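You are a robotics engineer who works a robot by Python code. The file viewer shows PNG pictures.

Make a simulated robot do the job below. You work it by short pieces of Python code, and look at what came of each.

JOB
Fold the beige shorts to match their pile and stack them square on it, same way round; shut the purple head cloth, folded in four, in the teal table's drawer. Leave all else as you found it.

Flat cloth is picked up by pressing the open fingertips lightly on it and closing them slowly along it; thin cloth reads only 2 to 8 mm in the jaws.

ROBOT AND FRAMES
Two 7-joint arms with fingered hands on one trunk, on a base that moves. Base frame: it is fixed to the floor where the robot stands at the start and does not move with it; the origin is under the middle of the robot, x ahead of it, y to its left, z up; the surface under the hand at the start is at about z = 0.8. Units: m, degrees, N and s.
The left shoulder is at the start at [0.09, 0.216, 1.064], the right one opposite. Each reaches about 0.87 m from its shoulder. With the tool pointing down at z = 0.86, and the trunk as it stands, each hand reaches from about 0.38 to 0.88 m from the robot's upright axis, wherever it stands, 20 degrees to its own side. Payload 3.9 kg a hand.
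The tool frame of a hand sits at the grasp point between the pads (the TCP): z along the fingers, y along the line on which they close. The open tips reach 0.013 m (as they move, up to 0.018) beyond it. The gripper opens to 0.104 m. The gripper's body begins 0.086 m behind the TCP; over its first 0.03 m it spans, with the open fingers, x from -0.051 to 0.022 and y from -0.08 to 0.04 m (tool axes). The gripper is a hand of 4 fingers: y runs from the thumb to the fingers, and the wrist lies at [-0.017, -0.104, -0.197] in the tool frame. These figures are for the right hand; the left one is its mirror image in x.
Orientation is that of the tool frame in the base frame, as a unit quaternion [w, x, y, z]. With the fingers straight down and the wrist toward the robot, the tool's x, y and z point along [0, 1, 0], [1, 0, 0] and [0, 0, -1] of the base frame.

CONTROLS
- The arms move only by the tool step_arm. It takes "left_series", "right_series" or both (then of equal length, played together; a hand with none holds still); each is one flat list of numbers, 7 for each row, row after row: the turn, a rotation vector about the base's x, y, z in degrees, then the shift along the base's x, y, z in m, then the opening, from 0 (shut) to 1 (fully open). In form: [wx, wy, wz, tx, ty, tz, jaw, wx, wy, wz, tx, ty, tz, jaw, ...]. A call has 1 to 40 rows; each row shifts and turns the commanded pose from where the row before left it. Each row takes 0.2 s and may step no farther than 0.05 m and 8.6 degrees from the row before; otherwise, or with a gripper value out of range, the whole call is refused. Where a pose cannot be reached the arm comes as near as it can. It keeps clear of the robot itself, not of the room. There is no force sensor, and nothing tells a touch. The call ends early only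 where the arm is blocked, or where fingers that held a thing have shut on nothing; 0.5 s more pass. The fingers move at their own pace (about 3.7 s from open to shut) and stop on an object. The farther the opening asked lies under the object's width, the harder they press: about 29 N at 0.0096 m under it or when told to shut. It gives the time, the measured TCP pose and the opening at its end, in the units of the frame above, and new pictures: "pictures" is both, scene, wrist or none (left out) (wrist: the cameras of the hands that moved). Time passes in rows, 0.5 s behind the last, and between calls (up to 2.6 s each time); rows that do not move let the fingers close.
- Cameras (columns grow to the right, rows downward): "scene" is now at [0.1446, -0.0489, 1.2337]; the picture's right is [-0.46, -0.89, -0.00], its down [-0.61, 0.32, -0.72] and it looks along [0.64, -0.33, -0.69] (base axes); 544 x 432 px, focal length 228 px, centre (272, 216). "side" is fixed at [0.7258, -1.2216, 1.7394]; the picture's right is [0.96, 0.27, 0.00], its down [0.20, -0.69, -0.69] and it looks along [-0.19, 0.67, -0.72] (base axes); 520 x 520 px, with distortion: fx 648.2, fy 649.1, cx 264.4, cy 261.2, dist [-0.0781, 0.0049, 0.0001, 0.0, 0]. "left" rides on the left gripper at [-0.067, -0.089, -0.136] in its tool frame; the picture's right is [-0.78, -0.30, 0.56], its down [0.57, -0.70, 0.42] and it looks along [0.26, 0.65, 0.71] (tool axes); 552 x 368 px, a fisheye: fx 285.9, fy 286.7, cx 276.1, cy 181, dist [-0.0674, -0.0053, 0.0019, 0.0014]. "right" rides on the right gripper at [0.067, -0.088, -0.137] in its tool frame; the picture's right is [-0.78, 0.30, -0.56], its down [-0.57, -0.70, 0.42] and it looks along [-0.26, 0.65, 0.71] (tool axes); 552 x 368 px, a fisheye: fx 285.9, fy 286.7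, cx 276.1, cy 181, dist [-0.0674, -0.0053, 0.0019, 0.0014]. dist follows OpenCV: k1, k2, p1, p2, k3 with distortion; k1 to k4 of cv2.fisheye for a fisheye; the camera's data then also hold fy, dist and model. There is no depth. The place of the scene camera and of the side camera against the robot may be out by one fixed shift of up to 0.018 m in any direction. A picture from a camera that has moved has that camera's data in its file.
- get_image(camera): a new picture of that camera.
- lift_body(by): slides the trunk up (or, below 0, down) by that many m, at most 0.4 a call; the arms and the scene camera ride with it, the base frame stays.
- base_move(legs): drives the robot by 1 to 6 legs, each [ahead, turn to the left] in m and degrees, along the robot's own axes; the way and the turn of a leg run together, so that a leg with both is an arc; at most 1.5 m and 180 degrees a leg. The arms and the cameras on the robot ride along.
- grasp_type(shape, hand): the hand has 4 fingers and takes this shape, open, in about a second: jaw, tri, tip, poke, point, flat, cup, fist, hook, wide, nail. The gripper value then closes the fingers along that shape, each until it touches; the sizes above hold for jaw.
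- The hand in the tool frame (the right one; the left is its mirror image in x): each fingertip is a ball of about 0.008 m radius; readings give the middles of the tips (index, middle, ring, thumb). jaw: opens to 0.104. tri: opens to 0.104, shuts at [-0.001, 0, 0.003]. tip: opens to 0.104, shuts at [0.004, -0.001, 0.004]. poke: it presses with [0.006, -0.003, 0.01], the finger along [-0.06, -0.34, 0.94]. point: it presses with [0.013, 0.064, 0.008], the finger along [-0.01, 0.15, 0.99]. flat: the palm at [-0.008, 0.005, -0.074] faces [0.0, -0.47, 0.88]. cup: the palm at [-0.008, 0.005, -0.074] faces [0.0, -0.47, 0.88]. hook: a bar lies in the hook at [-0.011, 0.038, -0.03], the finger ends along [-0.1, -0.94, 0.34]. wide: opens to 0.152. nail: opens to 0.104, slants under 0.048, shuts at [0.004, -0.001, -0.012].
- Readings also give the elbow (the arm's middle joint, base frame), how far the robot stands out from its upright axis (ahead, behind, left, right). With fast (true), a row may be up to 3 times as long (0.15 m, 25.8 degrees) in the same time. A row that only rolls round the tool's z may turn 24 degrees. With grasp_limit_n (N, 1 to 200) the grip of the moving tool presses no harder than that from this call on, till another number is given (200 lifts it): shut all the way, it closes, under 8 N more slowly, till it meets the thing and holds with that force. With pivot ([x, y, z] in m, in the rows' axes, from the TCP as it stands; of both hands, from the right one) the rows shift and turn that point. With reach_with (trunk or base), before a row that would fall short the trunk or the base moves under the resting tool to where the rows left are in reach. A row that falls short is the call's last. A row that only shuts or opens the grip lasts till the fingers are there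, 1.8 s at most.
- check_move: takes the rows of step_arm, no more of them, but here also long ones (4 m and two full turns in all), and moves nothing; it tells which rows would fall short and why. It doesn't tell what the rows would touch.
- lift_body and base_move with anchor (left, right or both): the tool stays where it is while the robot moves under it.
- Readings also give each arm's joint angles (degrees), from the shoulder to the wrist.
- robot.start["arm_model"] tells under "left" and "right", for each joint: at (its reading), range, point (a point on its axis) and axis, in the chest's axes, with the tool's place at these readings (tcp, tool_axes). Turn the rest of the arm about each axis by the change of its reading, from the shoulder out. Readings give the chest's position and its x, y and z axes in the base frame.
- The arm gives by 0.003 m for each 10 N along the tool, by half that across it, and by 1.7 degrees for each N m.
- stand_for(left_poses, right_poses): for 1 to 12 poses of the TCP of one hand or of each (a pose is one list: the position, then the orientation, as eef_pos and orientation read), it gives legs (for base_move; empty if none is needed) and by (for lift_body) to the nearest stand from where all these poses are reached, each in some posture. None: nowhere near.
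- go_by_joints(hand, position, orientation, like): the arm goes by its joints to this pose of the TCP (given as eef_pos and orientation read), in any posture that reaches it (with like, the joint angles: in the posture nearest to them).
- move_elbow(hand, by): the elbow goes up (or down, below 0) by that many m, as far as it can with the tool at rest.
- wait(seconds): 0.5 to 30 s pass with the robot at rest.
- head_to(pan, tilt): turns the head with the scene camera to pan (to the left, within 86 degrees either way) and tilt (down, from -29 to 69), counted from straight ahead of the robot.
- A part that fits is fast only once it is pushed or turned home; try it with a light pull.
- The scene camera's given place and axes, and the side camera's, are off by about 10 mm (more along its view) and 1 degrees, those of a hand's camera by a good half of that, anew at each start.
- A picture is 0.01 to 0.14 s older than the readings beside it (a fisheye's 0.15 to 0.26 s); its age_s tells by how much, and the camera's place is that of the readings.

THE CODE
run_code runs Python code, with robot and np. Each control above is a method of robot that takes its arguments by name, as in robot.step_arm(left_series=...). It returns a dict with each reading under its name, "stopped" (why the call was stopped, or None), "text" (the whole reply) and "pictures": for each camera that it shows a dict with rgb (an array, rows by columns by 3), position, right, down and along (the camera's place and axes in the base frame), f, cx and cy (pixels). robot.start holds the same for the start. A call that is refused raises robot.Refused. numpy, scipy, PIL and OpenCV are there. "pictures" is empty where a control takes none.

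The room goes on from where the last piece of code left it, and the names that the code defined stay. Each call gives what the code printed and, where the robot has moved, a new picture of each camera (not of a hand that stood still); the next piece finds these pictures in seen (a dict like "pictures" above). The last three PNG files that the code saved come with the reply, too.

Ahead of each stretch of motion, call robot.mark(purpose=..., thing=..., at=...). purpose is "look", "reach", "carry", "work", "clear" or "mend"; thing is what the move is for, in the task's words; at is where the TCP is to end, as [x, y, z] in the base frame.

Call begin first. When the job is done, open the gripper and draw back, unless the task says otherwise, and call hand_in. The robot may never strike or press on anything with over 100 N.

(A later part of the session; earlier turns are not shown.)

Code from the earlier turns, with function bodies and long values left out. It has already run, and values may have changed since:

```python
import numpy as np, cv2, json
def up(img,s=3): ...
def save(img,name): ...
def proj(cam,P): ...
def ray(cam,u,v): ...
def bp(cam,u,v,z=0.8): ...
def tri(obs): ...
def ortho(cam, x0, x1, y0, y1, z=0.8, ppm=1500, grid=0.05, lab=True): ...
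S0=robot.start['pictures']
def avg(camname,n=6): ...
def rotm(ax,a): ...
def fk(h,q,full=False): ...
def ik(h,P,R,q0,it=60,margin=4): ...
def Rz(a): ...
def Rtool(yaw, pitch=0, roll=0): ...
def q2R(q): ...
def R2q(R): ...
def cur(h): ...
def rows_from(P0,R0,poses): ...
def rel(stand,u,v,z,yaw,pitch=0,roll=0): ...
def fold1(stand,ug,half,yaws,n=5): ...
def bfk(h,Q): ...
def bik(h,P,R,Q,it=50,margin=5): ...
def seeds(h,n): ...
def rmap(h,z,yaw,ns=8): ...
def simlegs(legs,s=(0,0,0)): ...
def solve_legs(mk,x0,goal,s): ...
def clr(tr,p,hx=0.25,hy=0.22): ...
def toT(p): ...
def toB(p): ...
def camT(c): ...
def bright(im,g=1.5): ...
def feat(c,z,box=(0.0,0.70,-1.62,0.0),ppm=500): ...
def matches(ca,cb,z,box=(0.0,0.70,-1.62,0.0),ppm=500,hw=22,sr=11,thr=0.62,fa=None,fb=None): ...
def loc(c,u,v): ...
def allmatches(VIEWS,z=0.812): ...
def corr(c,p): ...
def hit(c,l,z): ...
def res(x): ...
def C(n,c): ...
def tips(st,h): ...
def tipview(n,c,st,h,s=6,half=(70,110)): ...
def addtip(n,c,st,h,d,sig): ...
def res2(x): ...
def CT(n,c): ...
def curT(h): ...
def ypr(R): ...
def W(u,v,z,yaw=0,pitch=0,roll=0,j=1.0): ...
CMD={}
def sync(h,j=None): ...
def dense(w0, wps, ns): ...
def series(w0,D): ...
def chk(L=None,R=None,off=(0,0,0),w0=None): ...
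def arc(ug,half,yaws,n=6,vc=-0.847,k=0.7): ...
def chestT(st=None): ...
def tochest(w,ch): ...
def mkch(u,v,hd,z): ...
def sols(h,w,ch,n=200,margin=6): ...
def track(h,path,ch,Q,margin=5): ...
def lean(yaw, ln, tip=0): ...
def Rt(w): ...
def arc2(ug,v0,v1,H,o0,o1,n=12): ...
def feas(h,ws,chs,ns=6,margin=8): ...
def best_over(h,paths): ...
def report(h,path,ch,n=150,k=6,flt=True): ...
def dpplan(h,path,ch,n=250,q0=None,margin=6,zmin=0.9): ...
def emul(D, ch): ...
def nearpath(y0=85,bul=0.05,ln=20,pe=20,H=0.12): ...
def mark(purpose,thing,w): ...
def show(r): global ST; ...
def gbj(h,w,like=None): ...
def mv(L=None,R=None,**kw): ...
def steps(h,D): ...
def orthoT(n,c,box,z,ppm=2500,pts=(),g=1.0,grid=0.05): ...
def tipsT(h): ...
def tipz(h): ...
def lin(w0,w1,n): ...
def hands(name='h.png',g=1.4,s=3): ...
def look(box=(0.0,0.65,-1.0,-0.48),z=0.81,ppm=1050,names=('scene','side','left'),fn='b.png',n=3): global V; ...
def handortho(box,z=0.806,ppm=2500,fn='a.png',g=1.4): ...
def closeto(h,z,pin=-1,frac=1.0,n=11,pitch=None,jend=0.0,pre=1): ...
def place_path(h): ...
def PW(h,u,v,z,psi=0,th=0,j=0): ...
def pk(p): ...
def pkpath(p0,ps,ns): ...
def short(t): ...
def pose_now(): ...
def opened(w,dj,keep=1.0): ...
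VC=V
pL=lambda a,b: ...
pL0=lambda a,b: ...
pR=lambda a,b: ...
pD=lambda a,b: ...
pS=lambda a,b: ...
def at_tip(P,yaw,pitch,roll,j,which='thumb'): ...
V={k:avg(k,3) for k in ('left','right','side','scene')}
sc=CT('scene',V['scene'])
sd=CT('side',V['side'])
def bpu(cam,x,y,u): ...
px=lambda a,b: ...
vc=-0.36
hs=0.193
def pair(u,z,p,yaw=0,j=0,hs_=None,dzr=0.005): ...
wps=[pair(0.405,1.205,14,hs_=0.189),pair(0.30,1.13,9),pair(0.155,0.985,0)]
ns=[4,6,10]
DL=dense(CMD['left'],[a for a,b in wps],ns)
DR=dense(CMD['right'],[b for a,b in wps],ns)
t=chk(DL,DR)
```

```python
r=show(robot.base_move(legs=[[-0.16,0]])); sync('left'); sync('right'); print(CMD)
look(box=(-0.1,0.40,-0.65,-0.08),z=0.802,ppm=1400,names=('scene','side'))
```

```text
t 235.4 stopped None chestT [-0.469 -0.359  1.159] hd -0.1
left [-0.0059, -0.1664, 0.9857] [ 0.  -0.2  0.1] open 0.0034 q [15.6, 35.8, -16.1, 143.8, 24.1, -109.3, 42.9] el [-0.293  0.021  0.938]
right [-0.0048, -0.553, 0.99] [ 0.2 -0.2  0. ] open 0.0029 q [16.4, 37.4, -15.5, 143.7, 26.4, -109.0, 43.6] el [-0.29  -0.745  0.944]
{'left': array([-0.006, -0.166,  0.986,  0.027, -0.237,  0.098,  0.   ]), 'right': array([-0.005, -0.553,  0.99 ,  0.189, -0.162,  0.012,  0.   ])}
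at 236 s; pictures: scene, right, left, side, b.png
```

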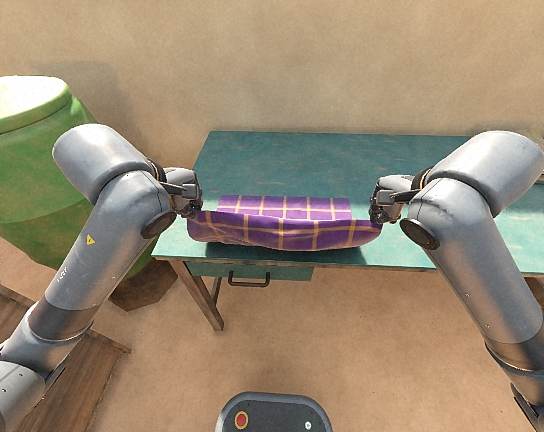

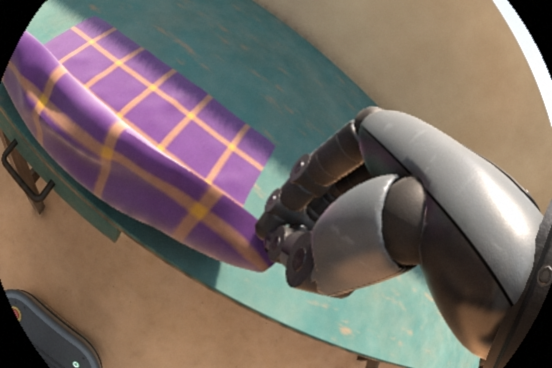

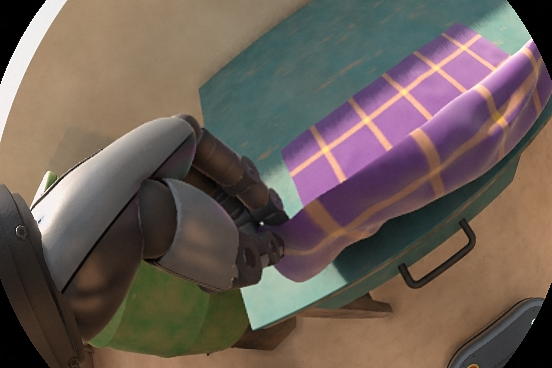

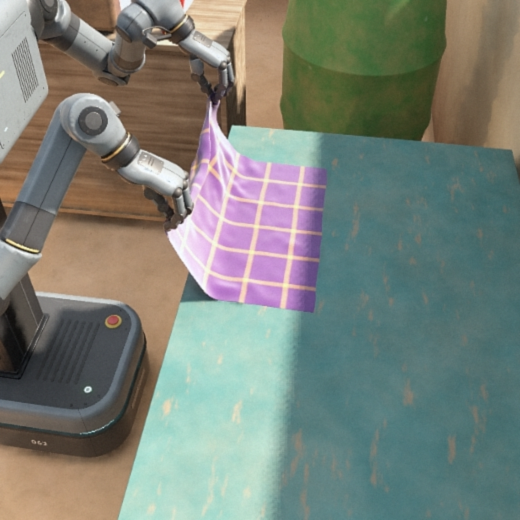

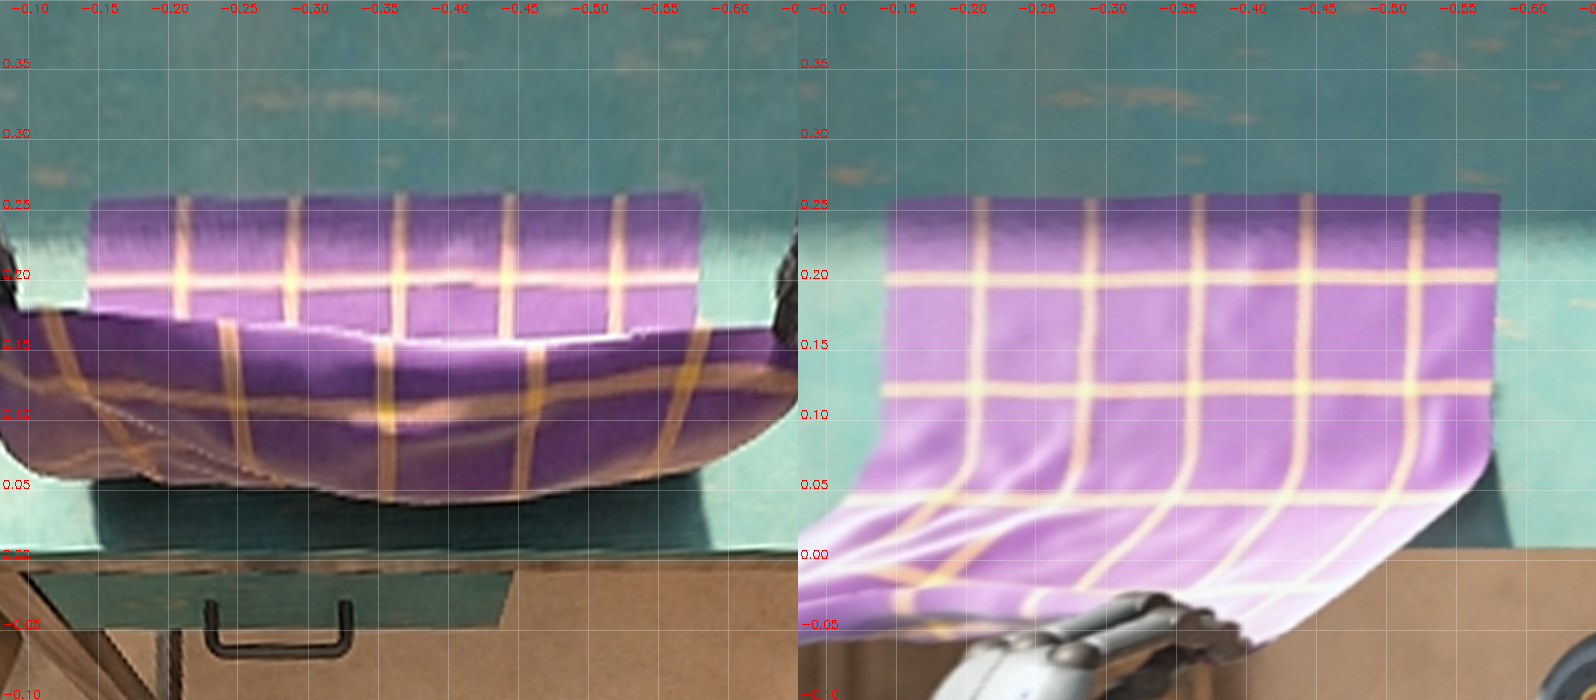

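```python
vc=-0.362
wps=[pair(0.05,1.0,3,hs_=0.195),pair(0.135,0.935,10,hs_=0.195),pair(0.205,0.865,15,hs_=0.195)]
ns=[4,6,6]
DL=dense(CMD['left'],[a for a,b in wps],ns); DR=dense(CMD['right'],[b for a,b in wps],ns)
print(steps('left',DL),steps('right',DR)); t=chk(DL,DR); print(t)
if 'every row' in t:
    mark('work','purple head cloth, first fold',W(0.225,vc-0.195,0.82))
    r=mv(DL,DR,pictures='both')
    look(box=(-0.02,0.33,-0.65,-0.08),z=0.802,ppm=1500,names=('scene','side'))
    hands()
```

```text
(np.float64(1.3), np.float64(0.02)) (np.float64(1.3), np.float64(0.02))
every row is in reach
t 240.2 stopped None chestT [-0.47  -0.359  1.159] hd -0.1
left [0.2038, -0.1663, 0.8646] [-0.1 15.1  0. ] open 0.0034 q [23.2, 30.1, -27.0, 99.3, 6.8, -62.0, 40.2] el [-0.255 -0.013  0.936]
right [0.2049, -0.5572, 0.8698] [ 0.1 14.8  0.1] open 0.0029 q [23.8, 31.3, -26.9, 99.7, 8.5, -62.3, 40.0] el [-0.254 -0.709  0.941]
at 240 s; pictures: scene, right, left, side, b.png, h.png
```

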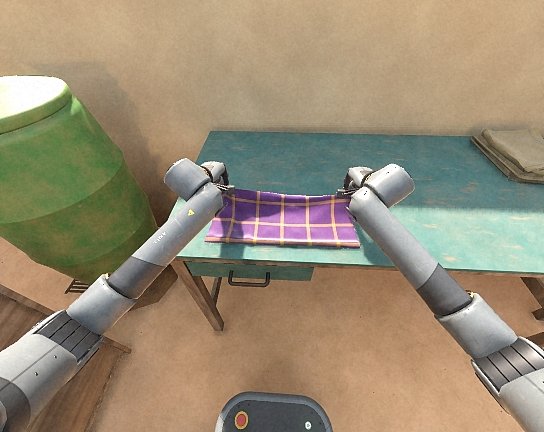

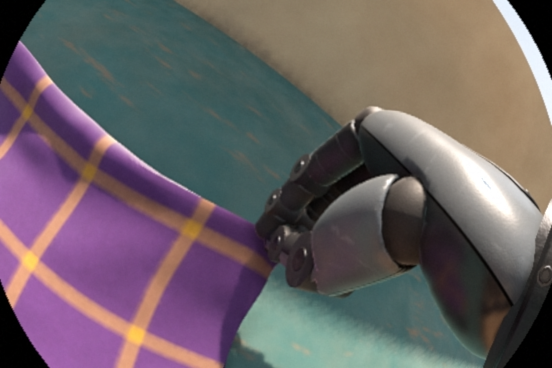

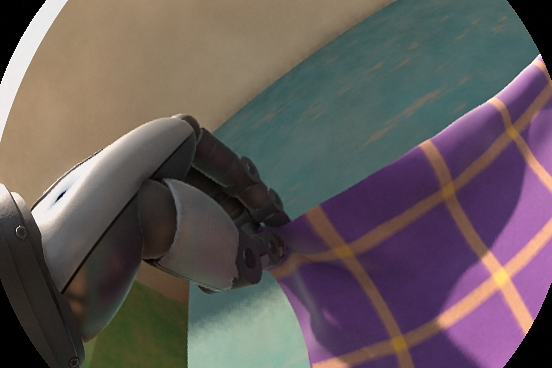

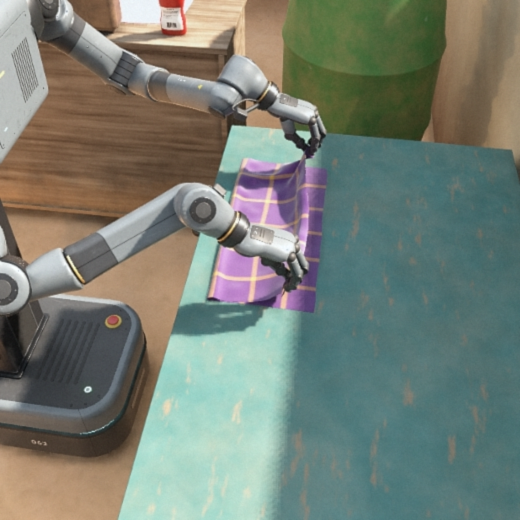

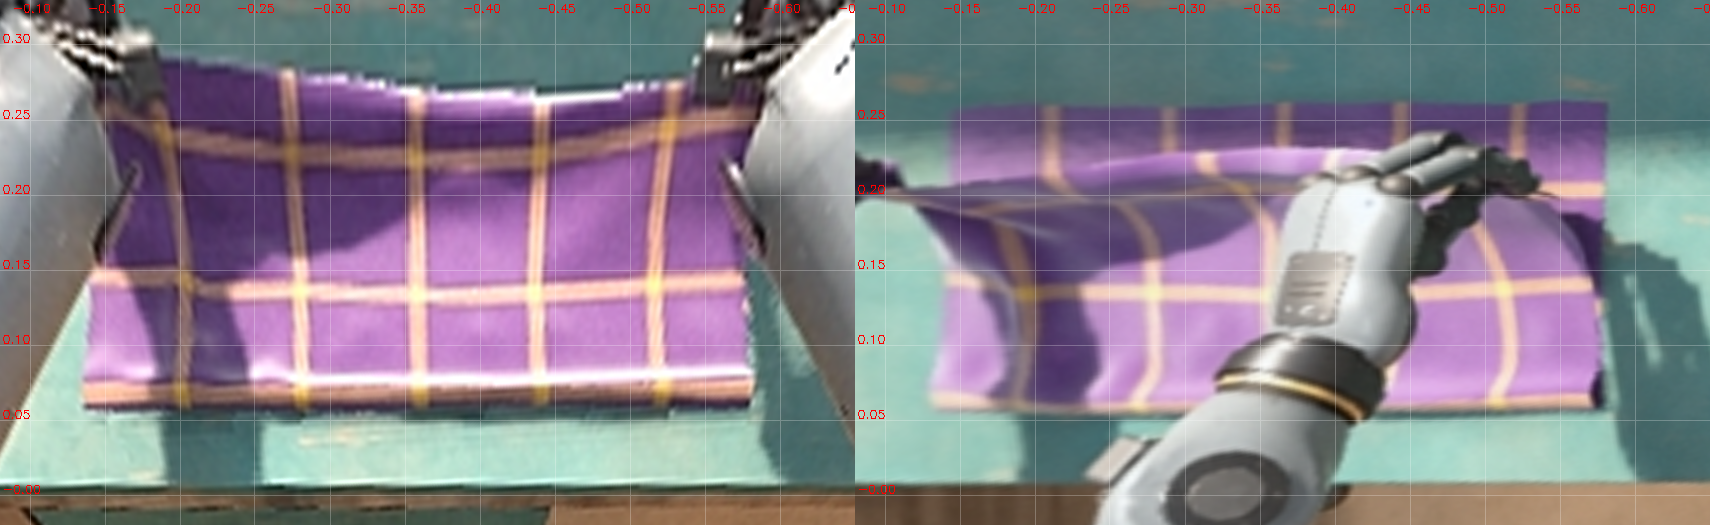

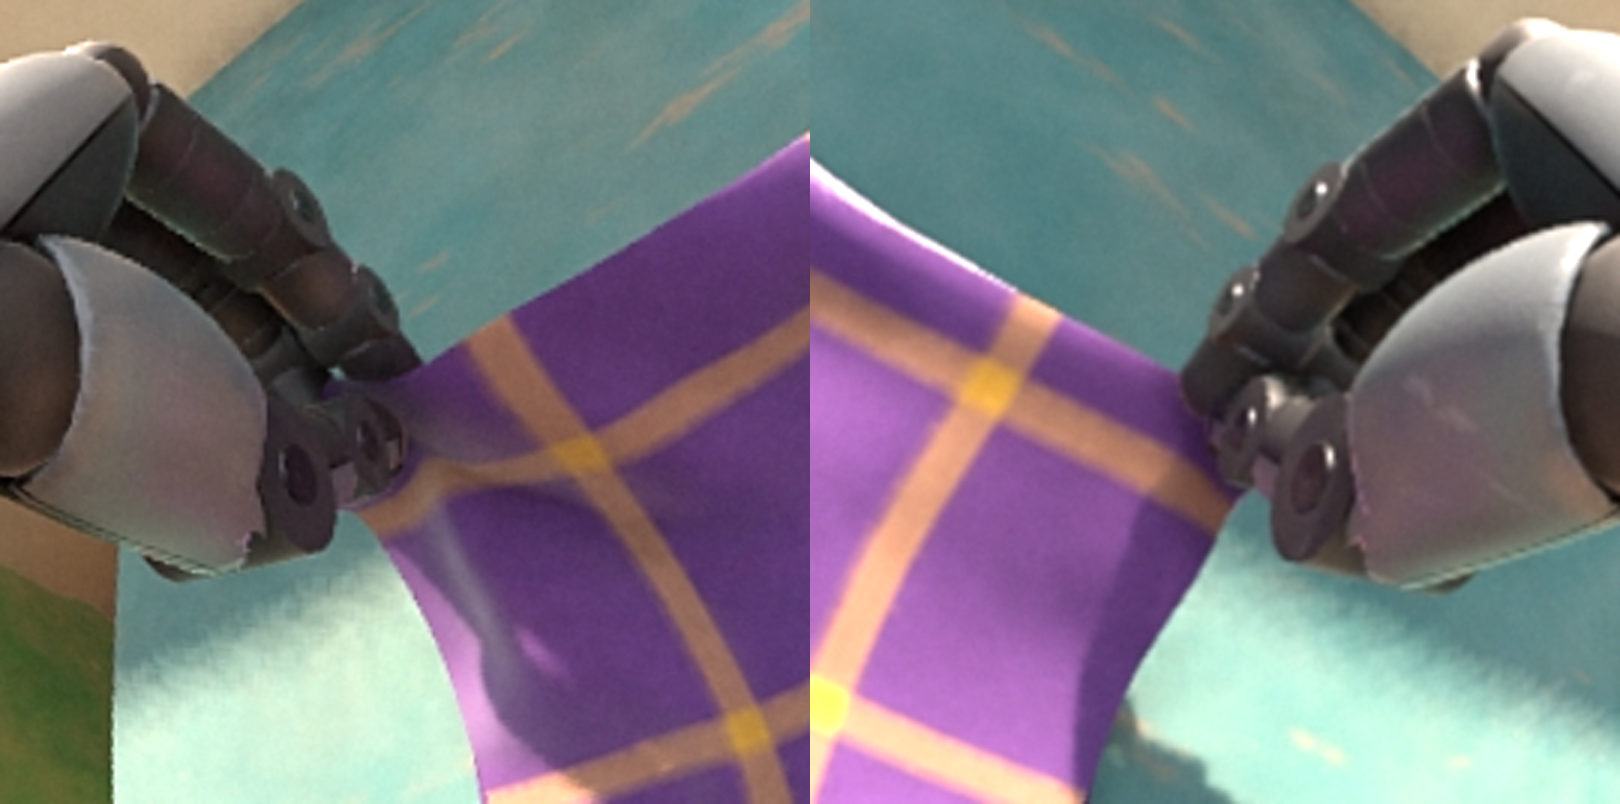

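```python
wl=W(0.226,-0.169,0.8145,0,2,0,0); wr=W(0.228,-0.562,0.8205,0,2,0,0)
DL=dense(CMD['left'],[W(0.222,-0.169,0.84,0,7,0,0),wl],[4,4]); DR=dense(CMD['right'],[W(0.224,-0.561,0.846,0,7,0,0),wr],[4,4])
print(steps('left',DL),short(chk(DL,DR)))
r=mv(DL,DR,pictures='both'); print(tipsT('left'),tipsT('right'))
look(box=(-0.02,0.33,-0.65,-0.08),z=0.802,ppm=1500,names=('scene','side'))
hands()
```

```text
(np.float64(2.3), np.float64(0.008)) every row is in reach
t 242.3 stopped None chestT [-0.47  -0.359  1.159] hd -0.1
left [0.225, -0.168, 0.8138] [-0.1  2.3  0.2] open 0.0034 q [32.5, 26.8, -29.0, 83.3, 17.1, -65.8, 35.1] el [-0.213 -0.036  0.954]
right [0.2279, -0.5617, 0.8206] [ 0.2  2.3 -0.3] open 0.0029 q [33.1, 28.5, -28.8, 83.4, 19.3, -65.8, 34.2] el [-0.212 -0.688  0.96 ]
[[ 0.235 -0.176  0.81 ]
 [ 0.237 -0.156  0.812]
 [ 0.23  -0.139  0.813]
 [ 0.225 -0.166  0.814]] [[ 0.237 -0.553  0.818]
 [ 0.237 -0.573  0.817]
 [ 0.233 -0.591  0.821]
 [ 0.231 -0.56   0.823]]
at 242 s; pictures: scene, right, left, side, b.png, h.png
```

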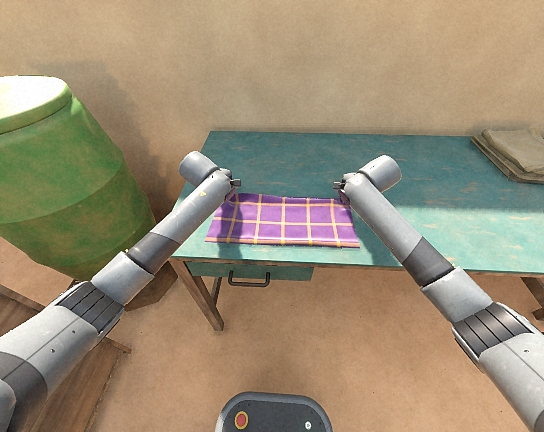

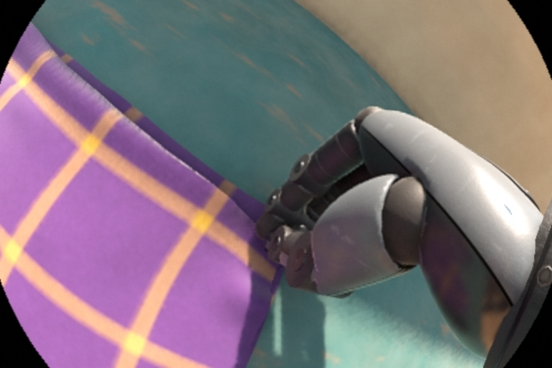

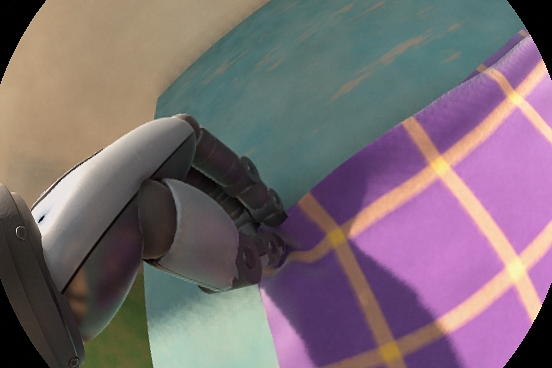

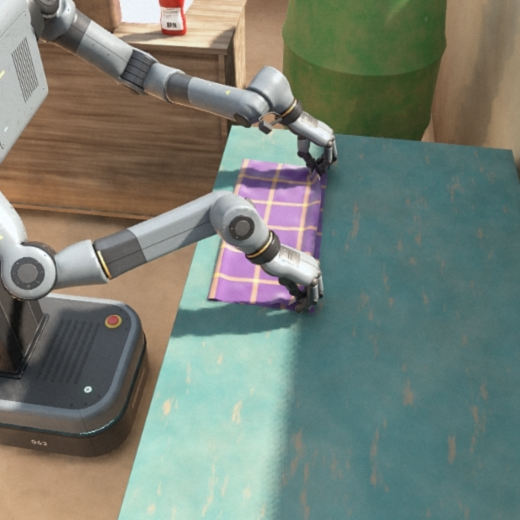

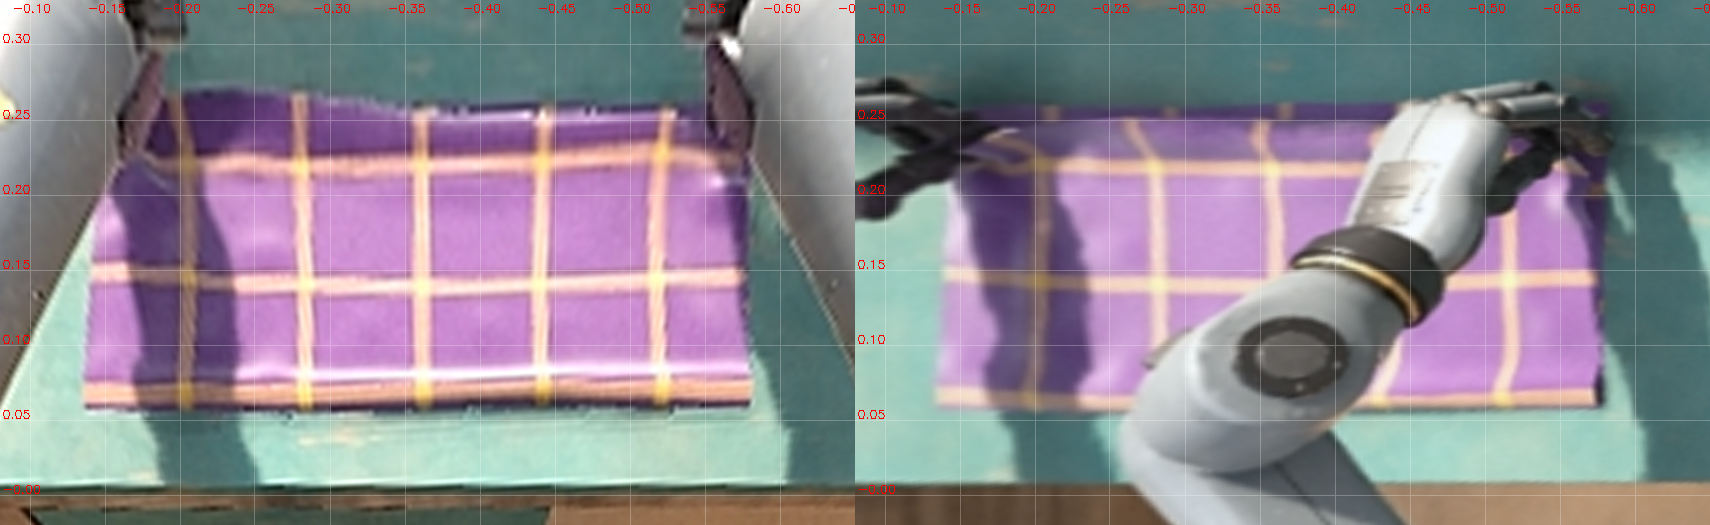

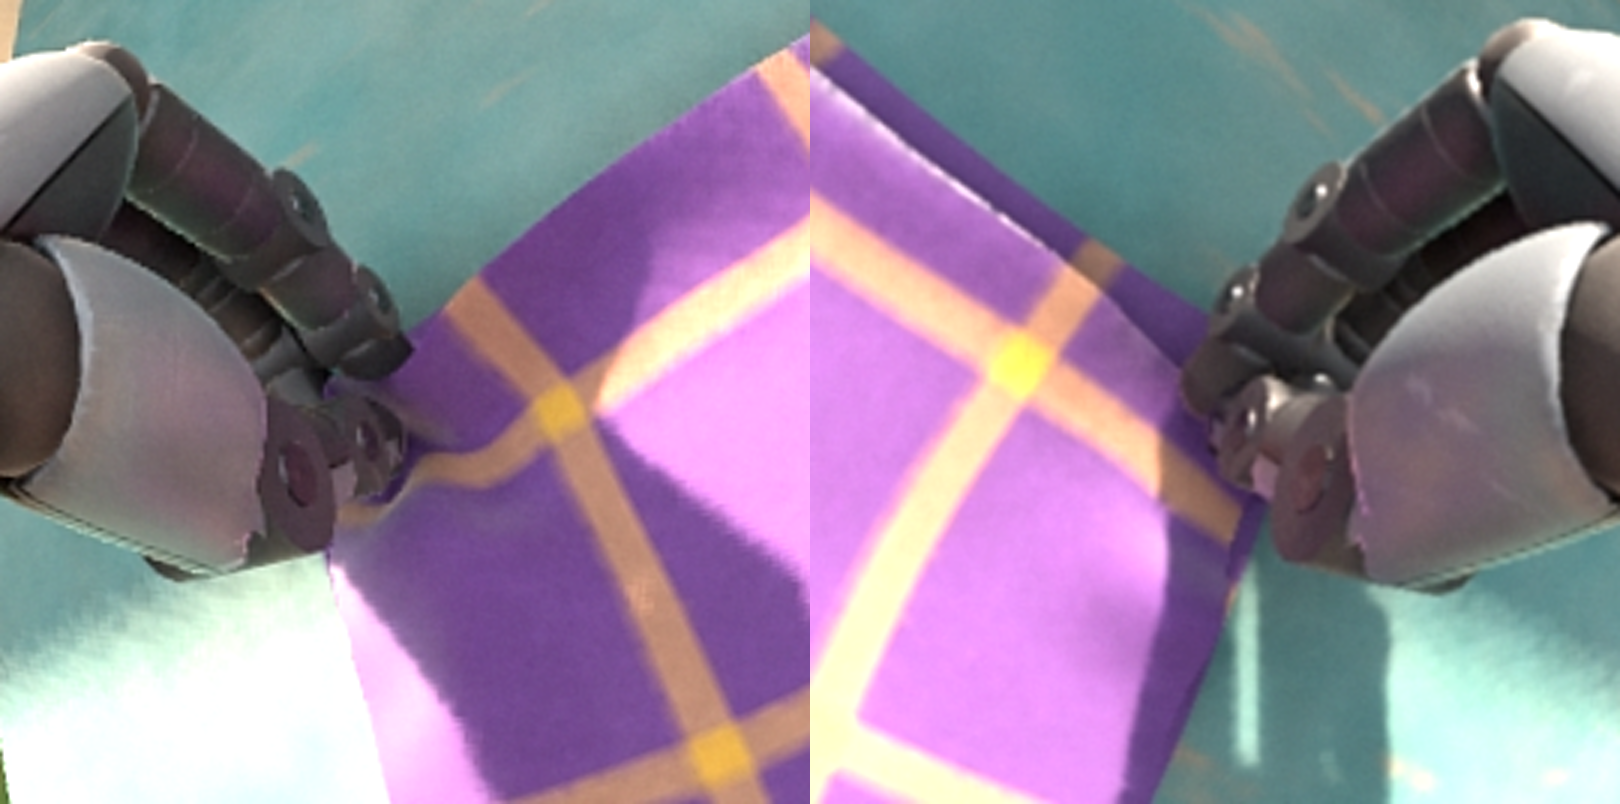

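```python
def rel(h,dz=0.0):
    w0=CMD[h].copy(); w1=opened(w0,0.42,keep=-0.6); w1[2]+=0.001
    w2=w1.copy(); w2[2]+=0.03; w2[6]=0.5; w2[0]+=0.003
    w3=w2.copy(); w3[2]+=0.07; w3[0]-=0.03; w3[6]=0.6
    return np.vstack([lin(w0,w1,9),dense(w1,[w2,w3],[3,4])])
DL=rel('left'); DR=rel('right'); print(DL[[0,8,11,-1]],short(chk(DL,DR)))
mark('clear','purple head cloth',DR[-1])
r=mv(DL,DR,pictures='both')
look(box=(-0.02,0.33,-0.65,-0.08),z=0.802,ppm=1500,names=('scene','side'))
```

```text
[[ 0.227 -0.169  0.815  0.     2.     0.     0.047]
 [ 0.239 -0.169  0.816  0.     2.     0.     0.42 ]
 [ 0.242 -0.169  0.846  0.     2.     0.     0.5  ]
 [ 0.212 -0.169  0.916  0.     2.     0.     0.6  ]] every row is in reach
t 246.6 stopped None chestT [-0.47  -0.359  1.16 ] hd -0.1
left [0.2109, -0.1692, 0.9166] [0.  2.  0.2] open 0.0623 q [36.6, 30.4, -24.8, 95.0, 22.4, -80.5, 34.9] el [-0.197 -0.023  0.977]
right [0.2133, -0.562, 0.9226] [ 0.1  1.9 -0.2] open 0.0627 q [37.2, 32.5, -24.5, 94.8, 24.8, -80.2, 34.1] el [-0.197 -0.704  0.984]
at 247 s; pictures: scene, right, left, side, b.png
```

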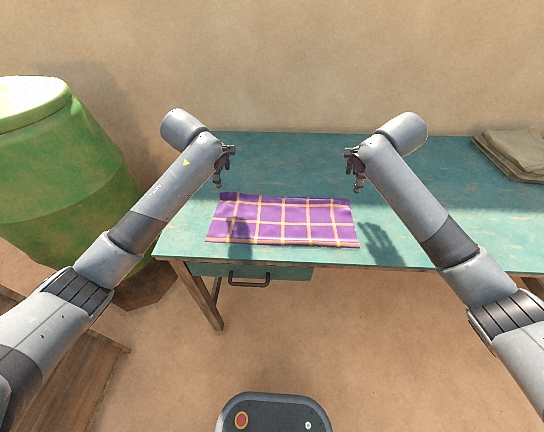

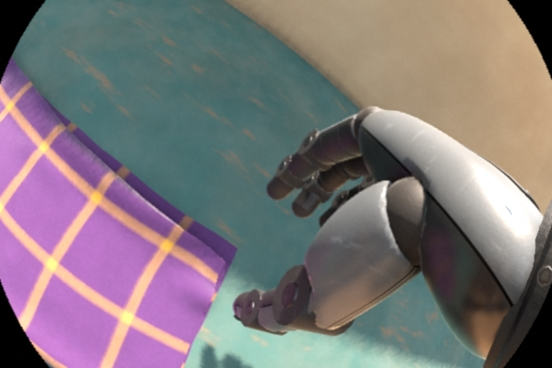

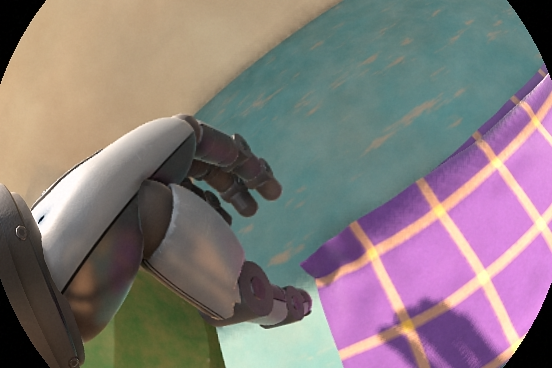

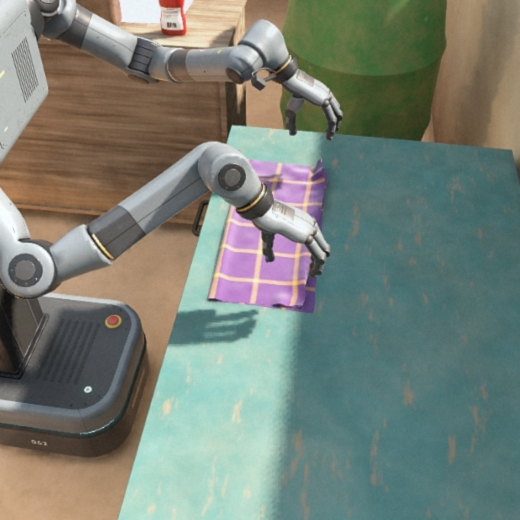

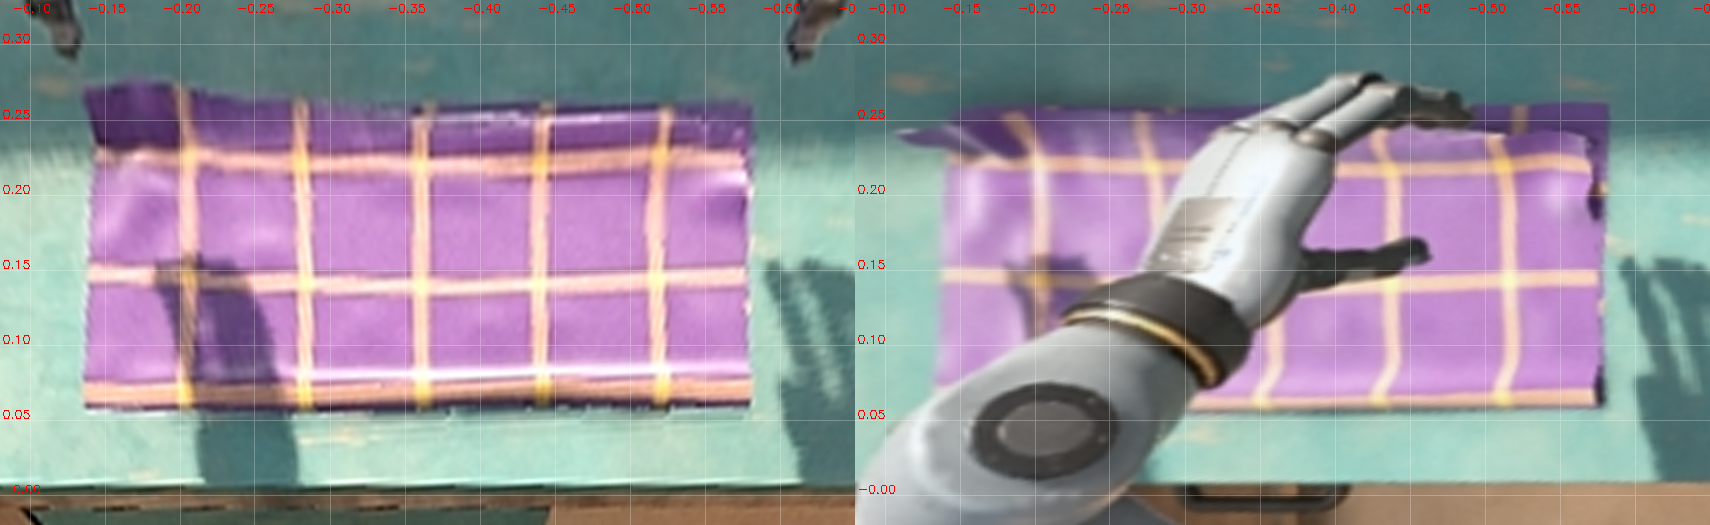

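```python
V={k:avg(k,8) for k in ('left','right','side','scene')}
save(np.hstack([up(V['left']['rgb'][60:368,280:552],3),up(V['right']['rgb'][60:368,0:272],3)]),'a.png')
save(np.hstack([up(V['side']['rgb'][150:195,290:340],18),up(V['side']['rgb'][275:320,275:325],18)]),'c.png')
box=(0.15,0.32,-0.62,-0.10)
save(np.vstack([orthoT(k,V[k],box,0.805,ppm=3200,g=1.1) for k in ('left','right')]),'b.png')
```

```text
at 247 s; pictures: a.png, c.png, b.png
```

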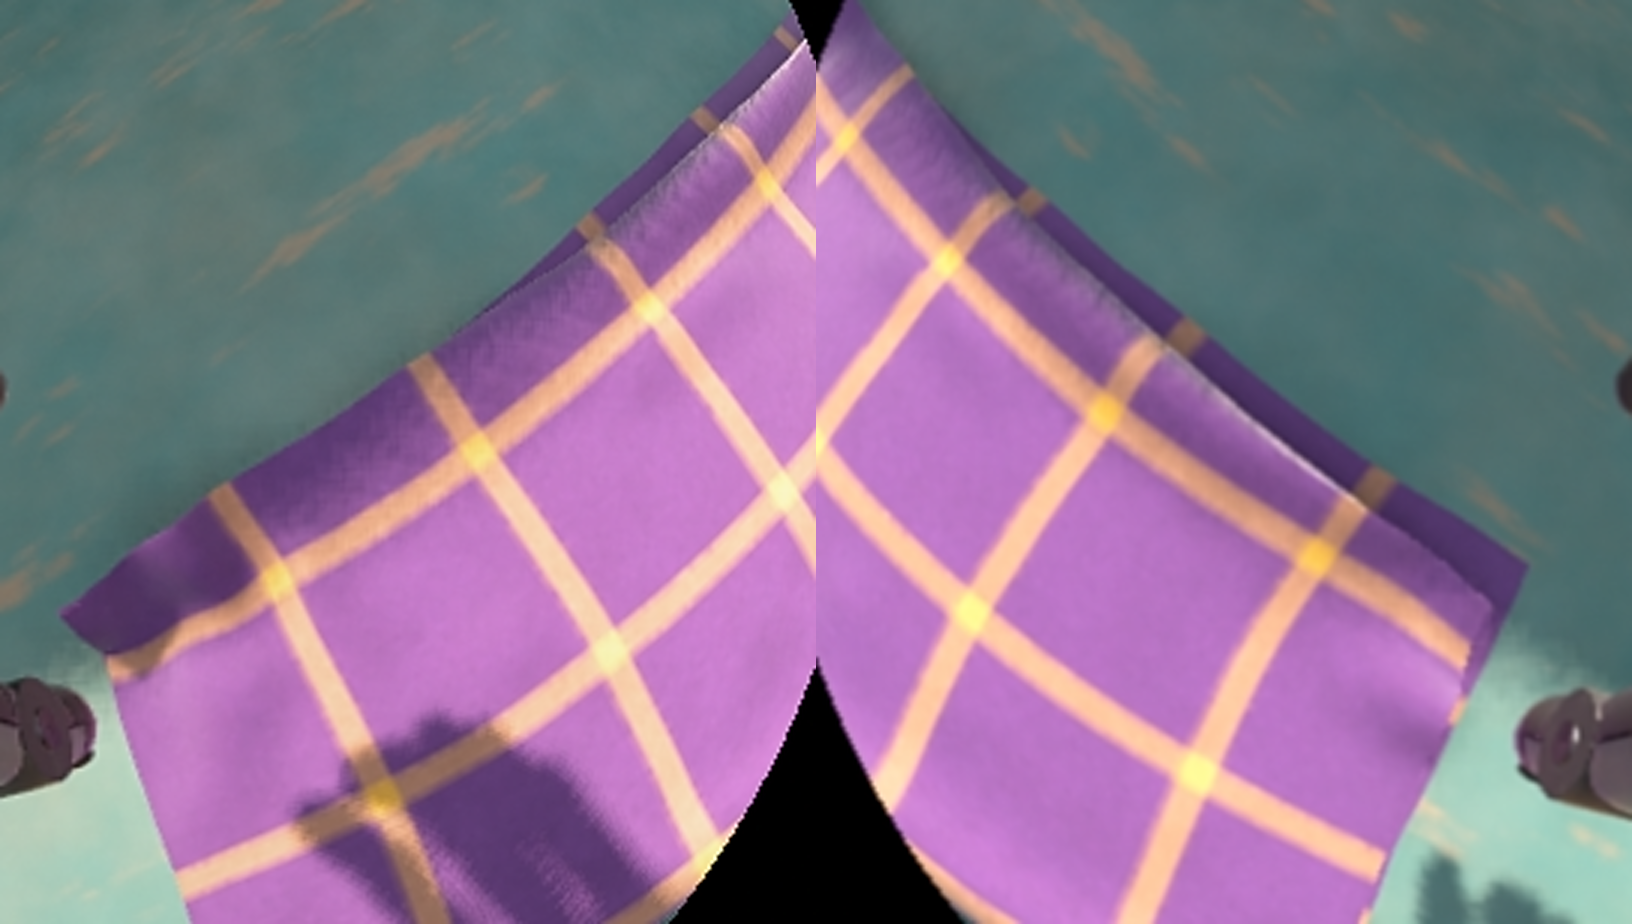

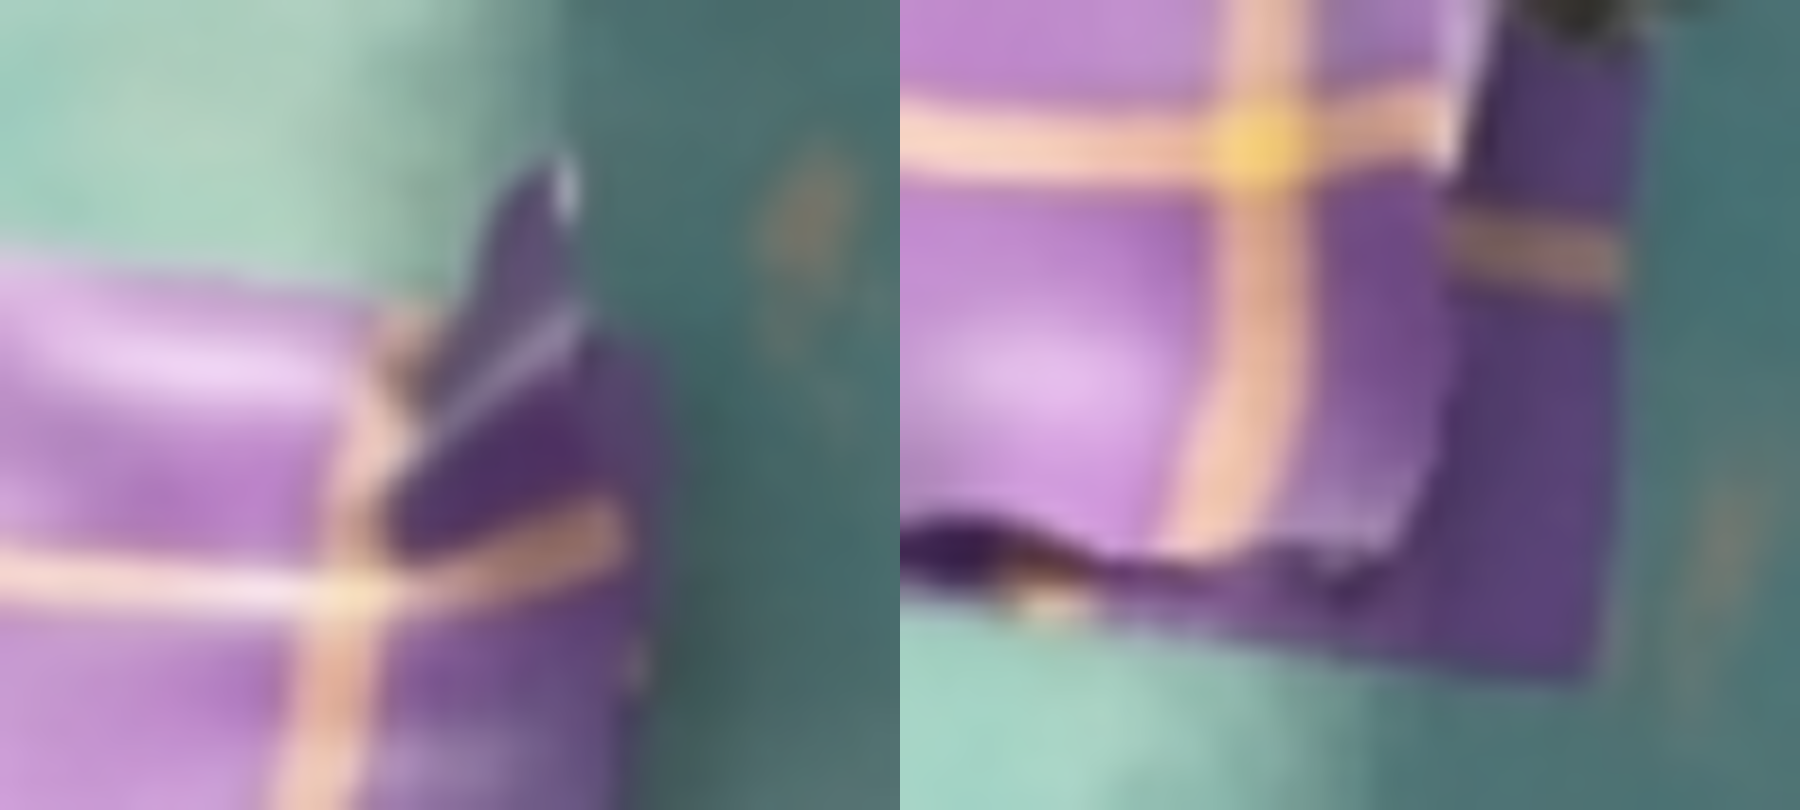

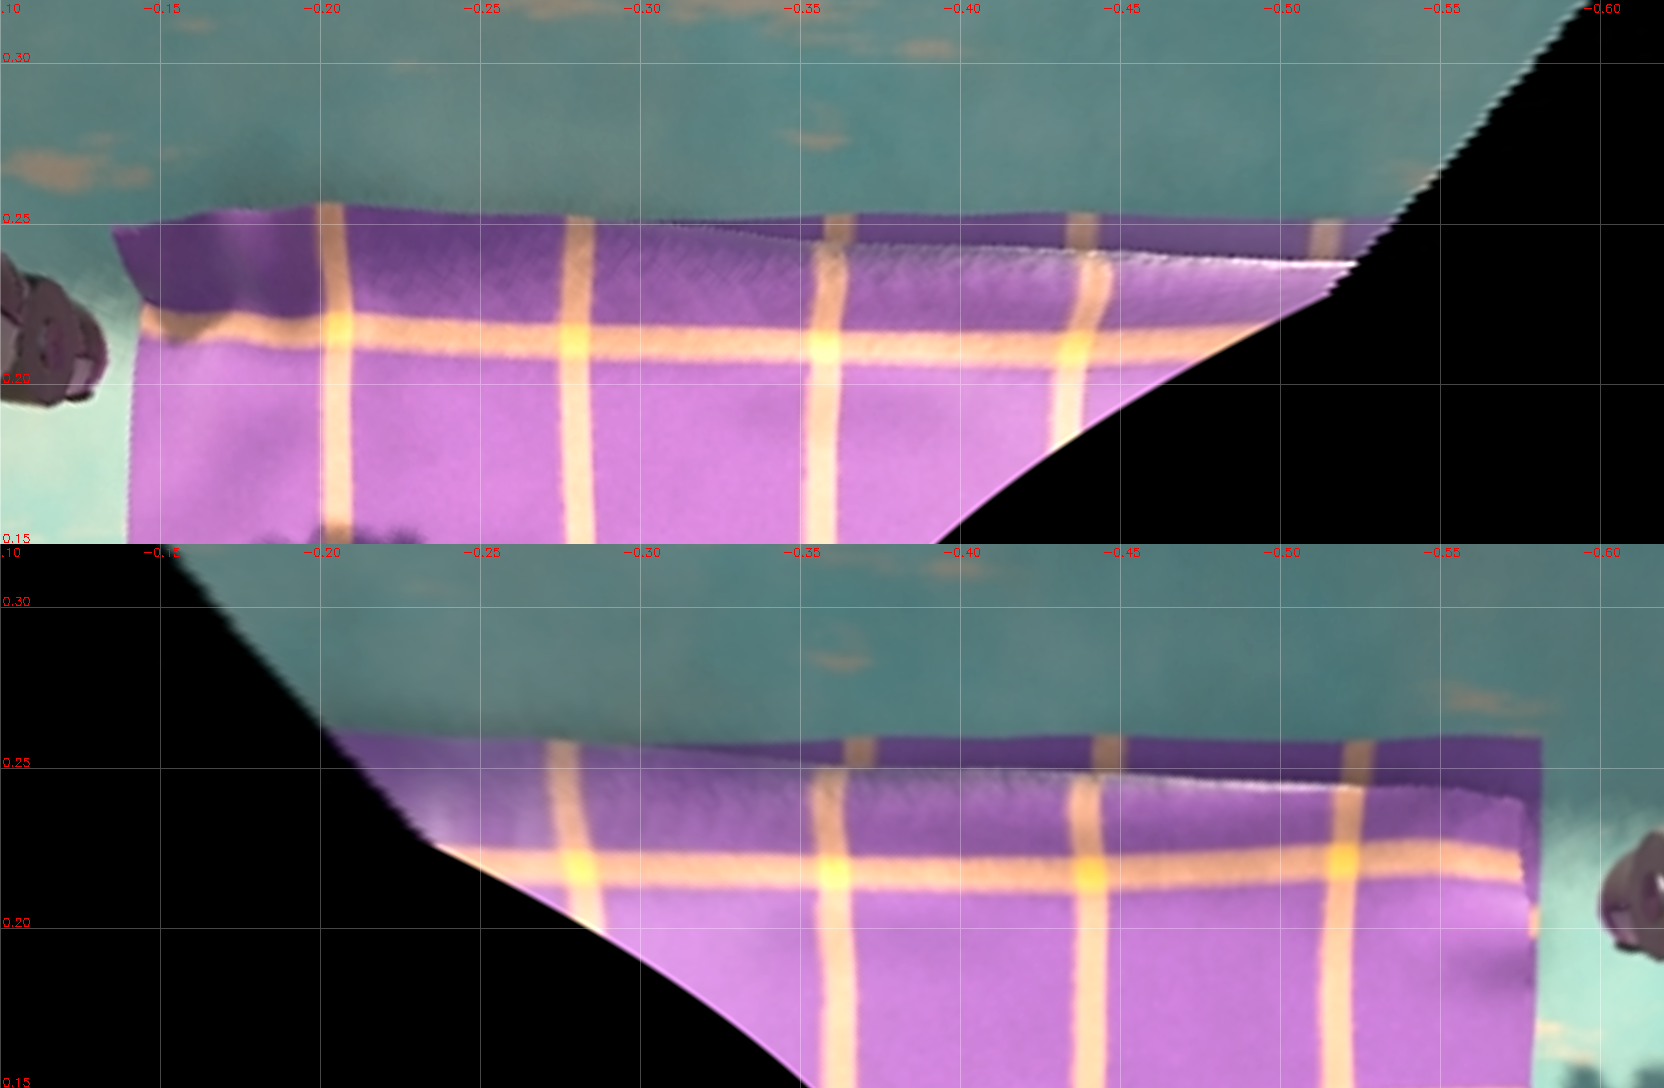

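```python
V1=V
save(np.hstack([up(bright(V['scene']['rgb'][245:305,175:325],1.3),8),up(bright(V['side']['rgb'][190:250,175:235],1.3),8)]),'a.png')
print(VC.keys(), S0.keys() if isinstance(S0,dict) else type(S0))
print(CT('scene',VC['scene'])['position'],CT('scene',V['scene'])['position'])
save(np.hstack([up(bright(VC['scene']['rgb'][305:365,175:325],1.3),8),up(bright(VC['side']['rgb'][190:250,175:235],1.3),8)]),'b.png')
```

```text
dict_keys(['scene', 'left', 'right', 'side']) dict_keys(['scene', 'right', 'left', 'side'])
[-0.153 -0.358  1.342] [-0.315 -0.358  1.342]
at 247 s; pictures: a.png, b.png
```

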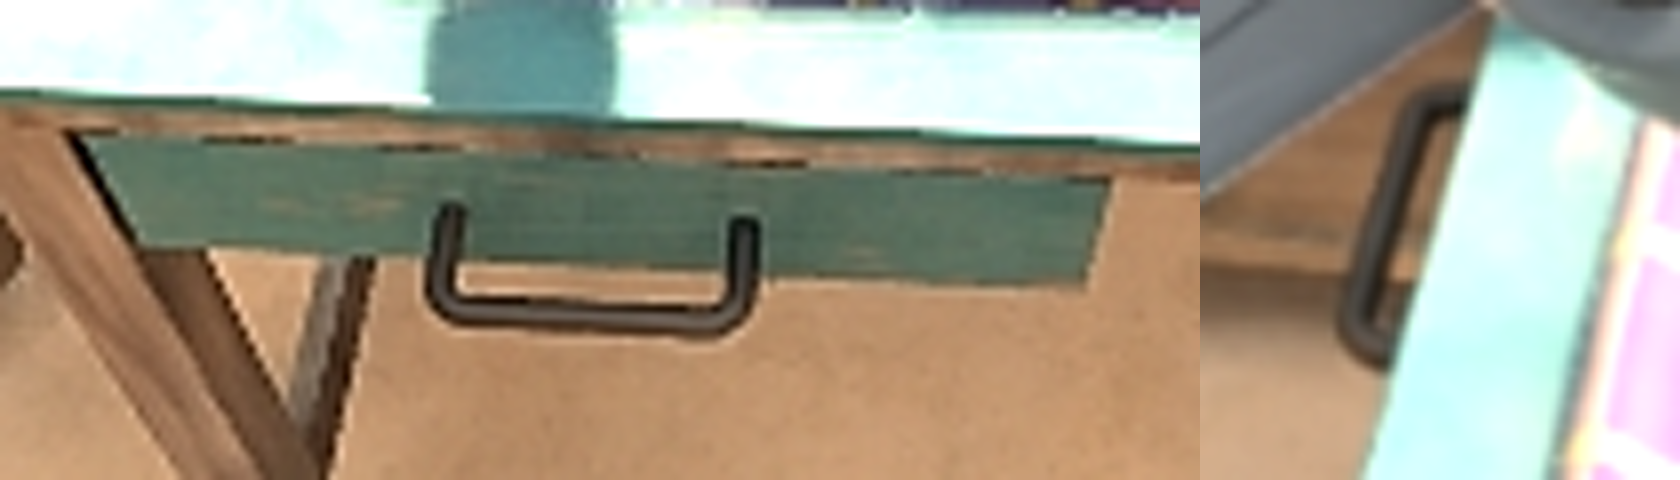

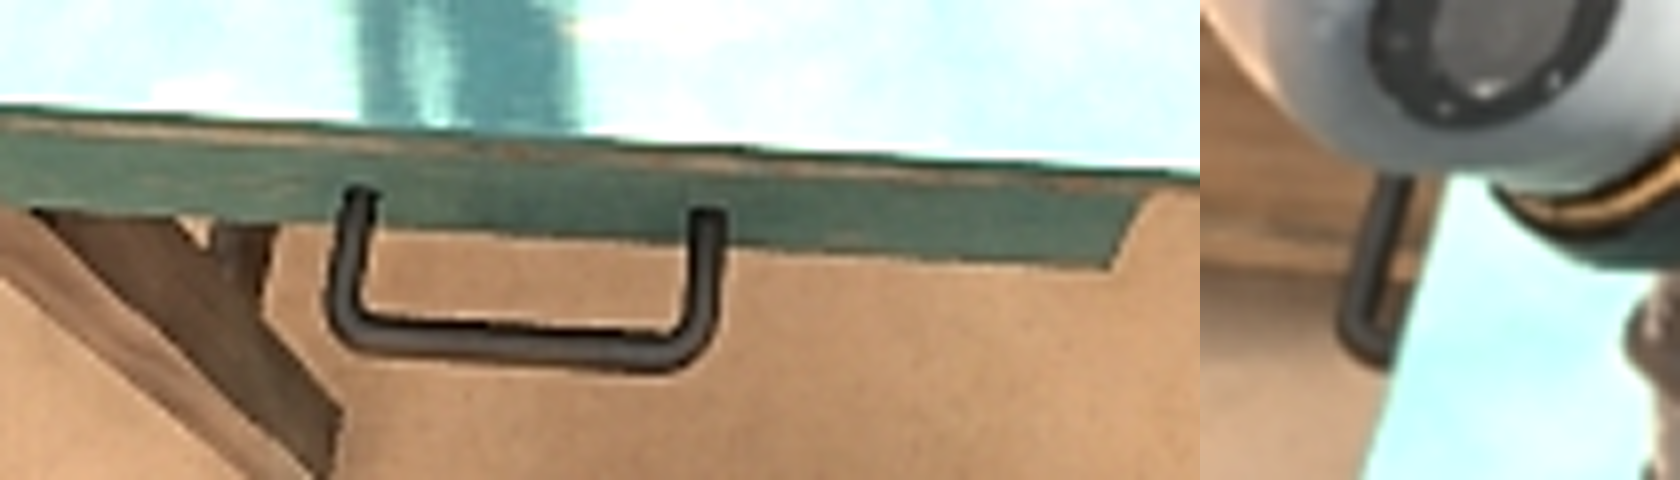

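```python
s1=CT('scene',V1['scene']); s0=CT('scene',VC['scene']); sd=CT('side',V1['side'])
p1=lambda a,b:(175+(a+.5)/8-.5,245+(b+.5)/8-.5); p0=lambda a,b:(175+(a+.5)/8-.5,305+(b+.5)/8-.5); ps=lambda a,b:(175+(a-1200+.5)/8-.5,190+(b+.5)/8-.5)
print('left corner',tri([(s1,*p1(446,302)),(s0,*p0(350,325)),(sd,*ps(1422,108))]))
print('right corner',tri([(s1,*p1(733,315)),(s0,*p0(693,345)),(sd,*ps(1358,338))]))
print('left root',tri([(s1,*p1(452,213)),(s0,*p0(362,195))]))
print('right root',tri([(s1,*p1(745,226)),(s0,*p0(708,217))]))
print('front BR',tri([(s1,*p1(1086,290)),(s0,*p0(1110,270))]))
for n,(a,b) in dict(TR=(1113,180),BR=(1086,290),TL=(82,138),BL=(143,247),edge=(600,120)).items(): print(n,bpu(s1,*p1(a,b),0.026),bpu(s1,*p1(a,b),0.005))
print(robot.start['arm_model']['left']['range'])
```

```text
left corner (array([-0.027, -0.217,  0.724]), [0.0008, 0.0002, 0.001])
right corner (array([-0.027, -0.321,  0.725]), [0.0002, 0.0008, 0.001])
left root (array([ 0.01 , -0.213,  0.721]), [0.0002, 0.0002])
right root (array([ 0.008, -0.323,  0.725]), [0.0001, 0.0001])
front BR (array([ 0.011, -0.454,  0.682]), [0.0003, 0.0003])
TR [ 0.026 -0.458  0.741] [ 0.005 -0.451  0.778]
BR [ 0.026 -0.458  0.651] [ 0.005 -0.452  0.694]
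TL [ 0.026 -0.07   0.735] [ 0.005 -0.087  0.772]
BL [ 0.026 -0.069  0.647] [ 0.005 -0.087  0.69 ]
edge [ 0.026 -0.27   0.766] [ 0.005 -0.275  0.801]
[[-66.0, 170.0], [-23.0, 147.0], [-147.0, 147.0], [2.0, 144.0], [-164.0, 164.0], [-115.0, 115.0], [-172.0, 172.0]]
at 247 s; pictures: none, as the robot has not moved
```

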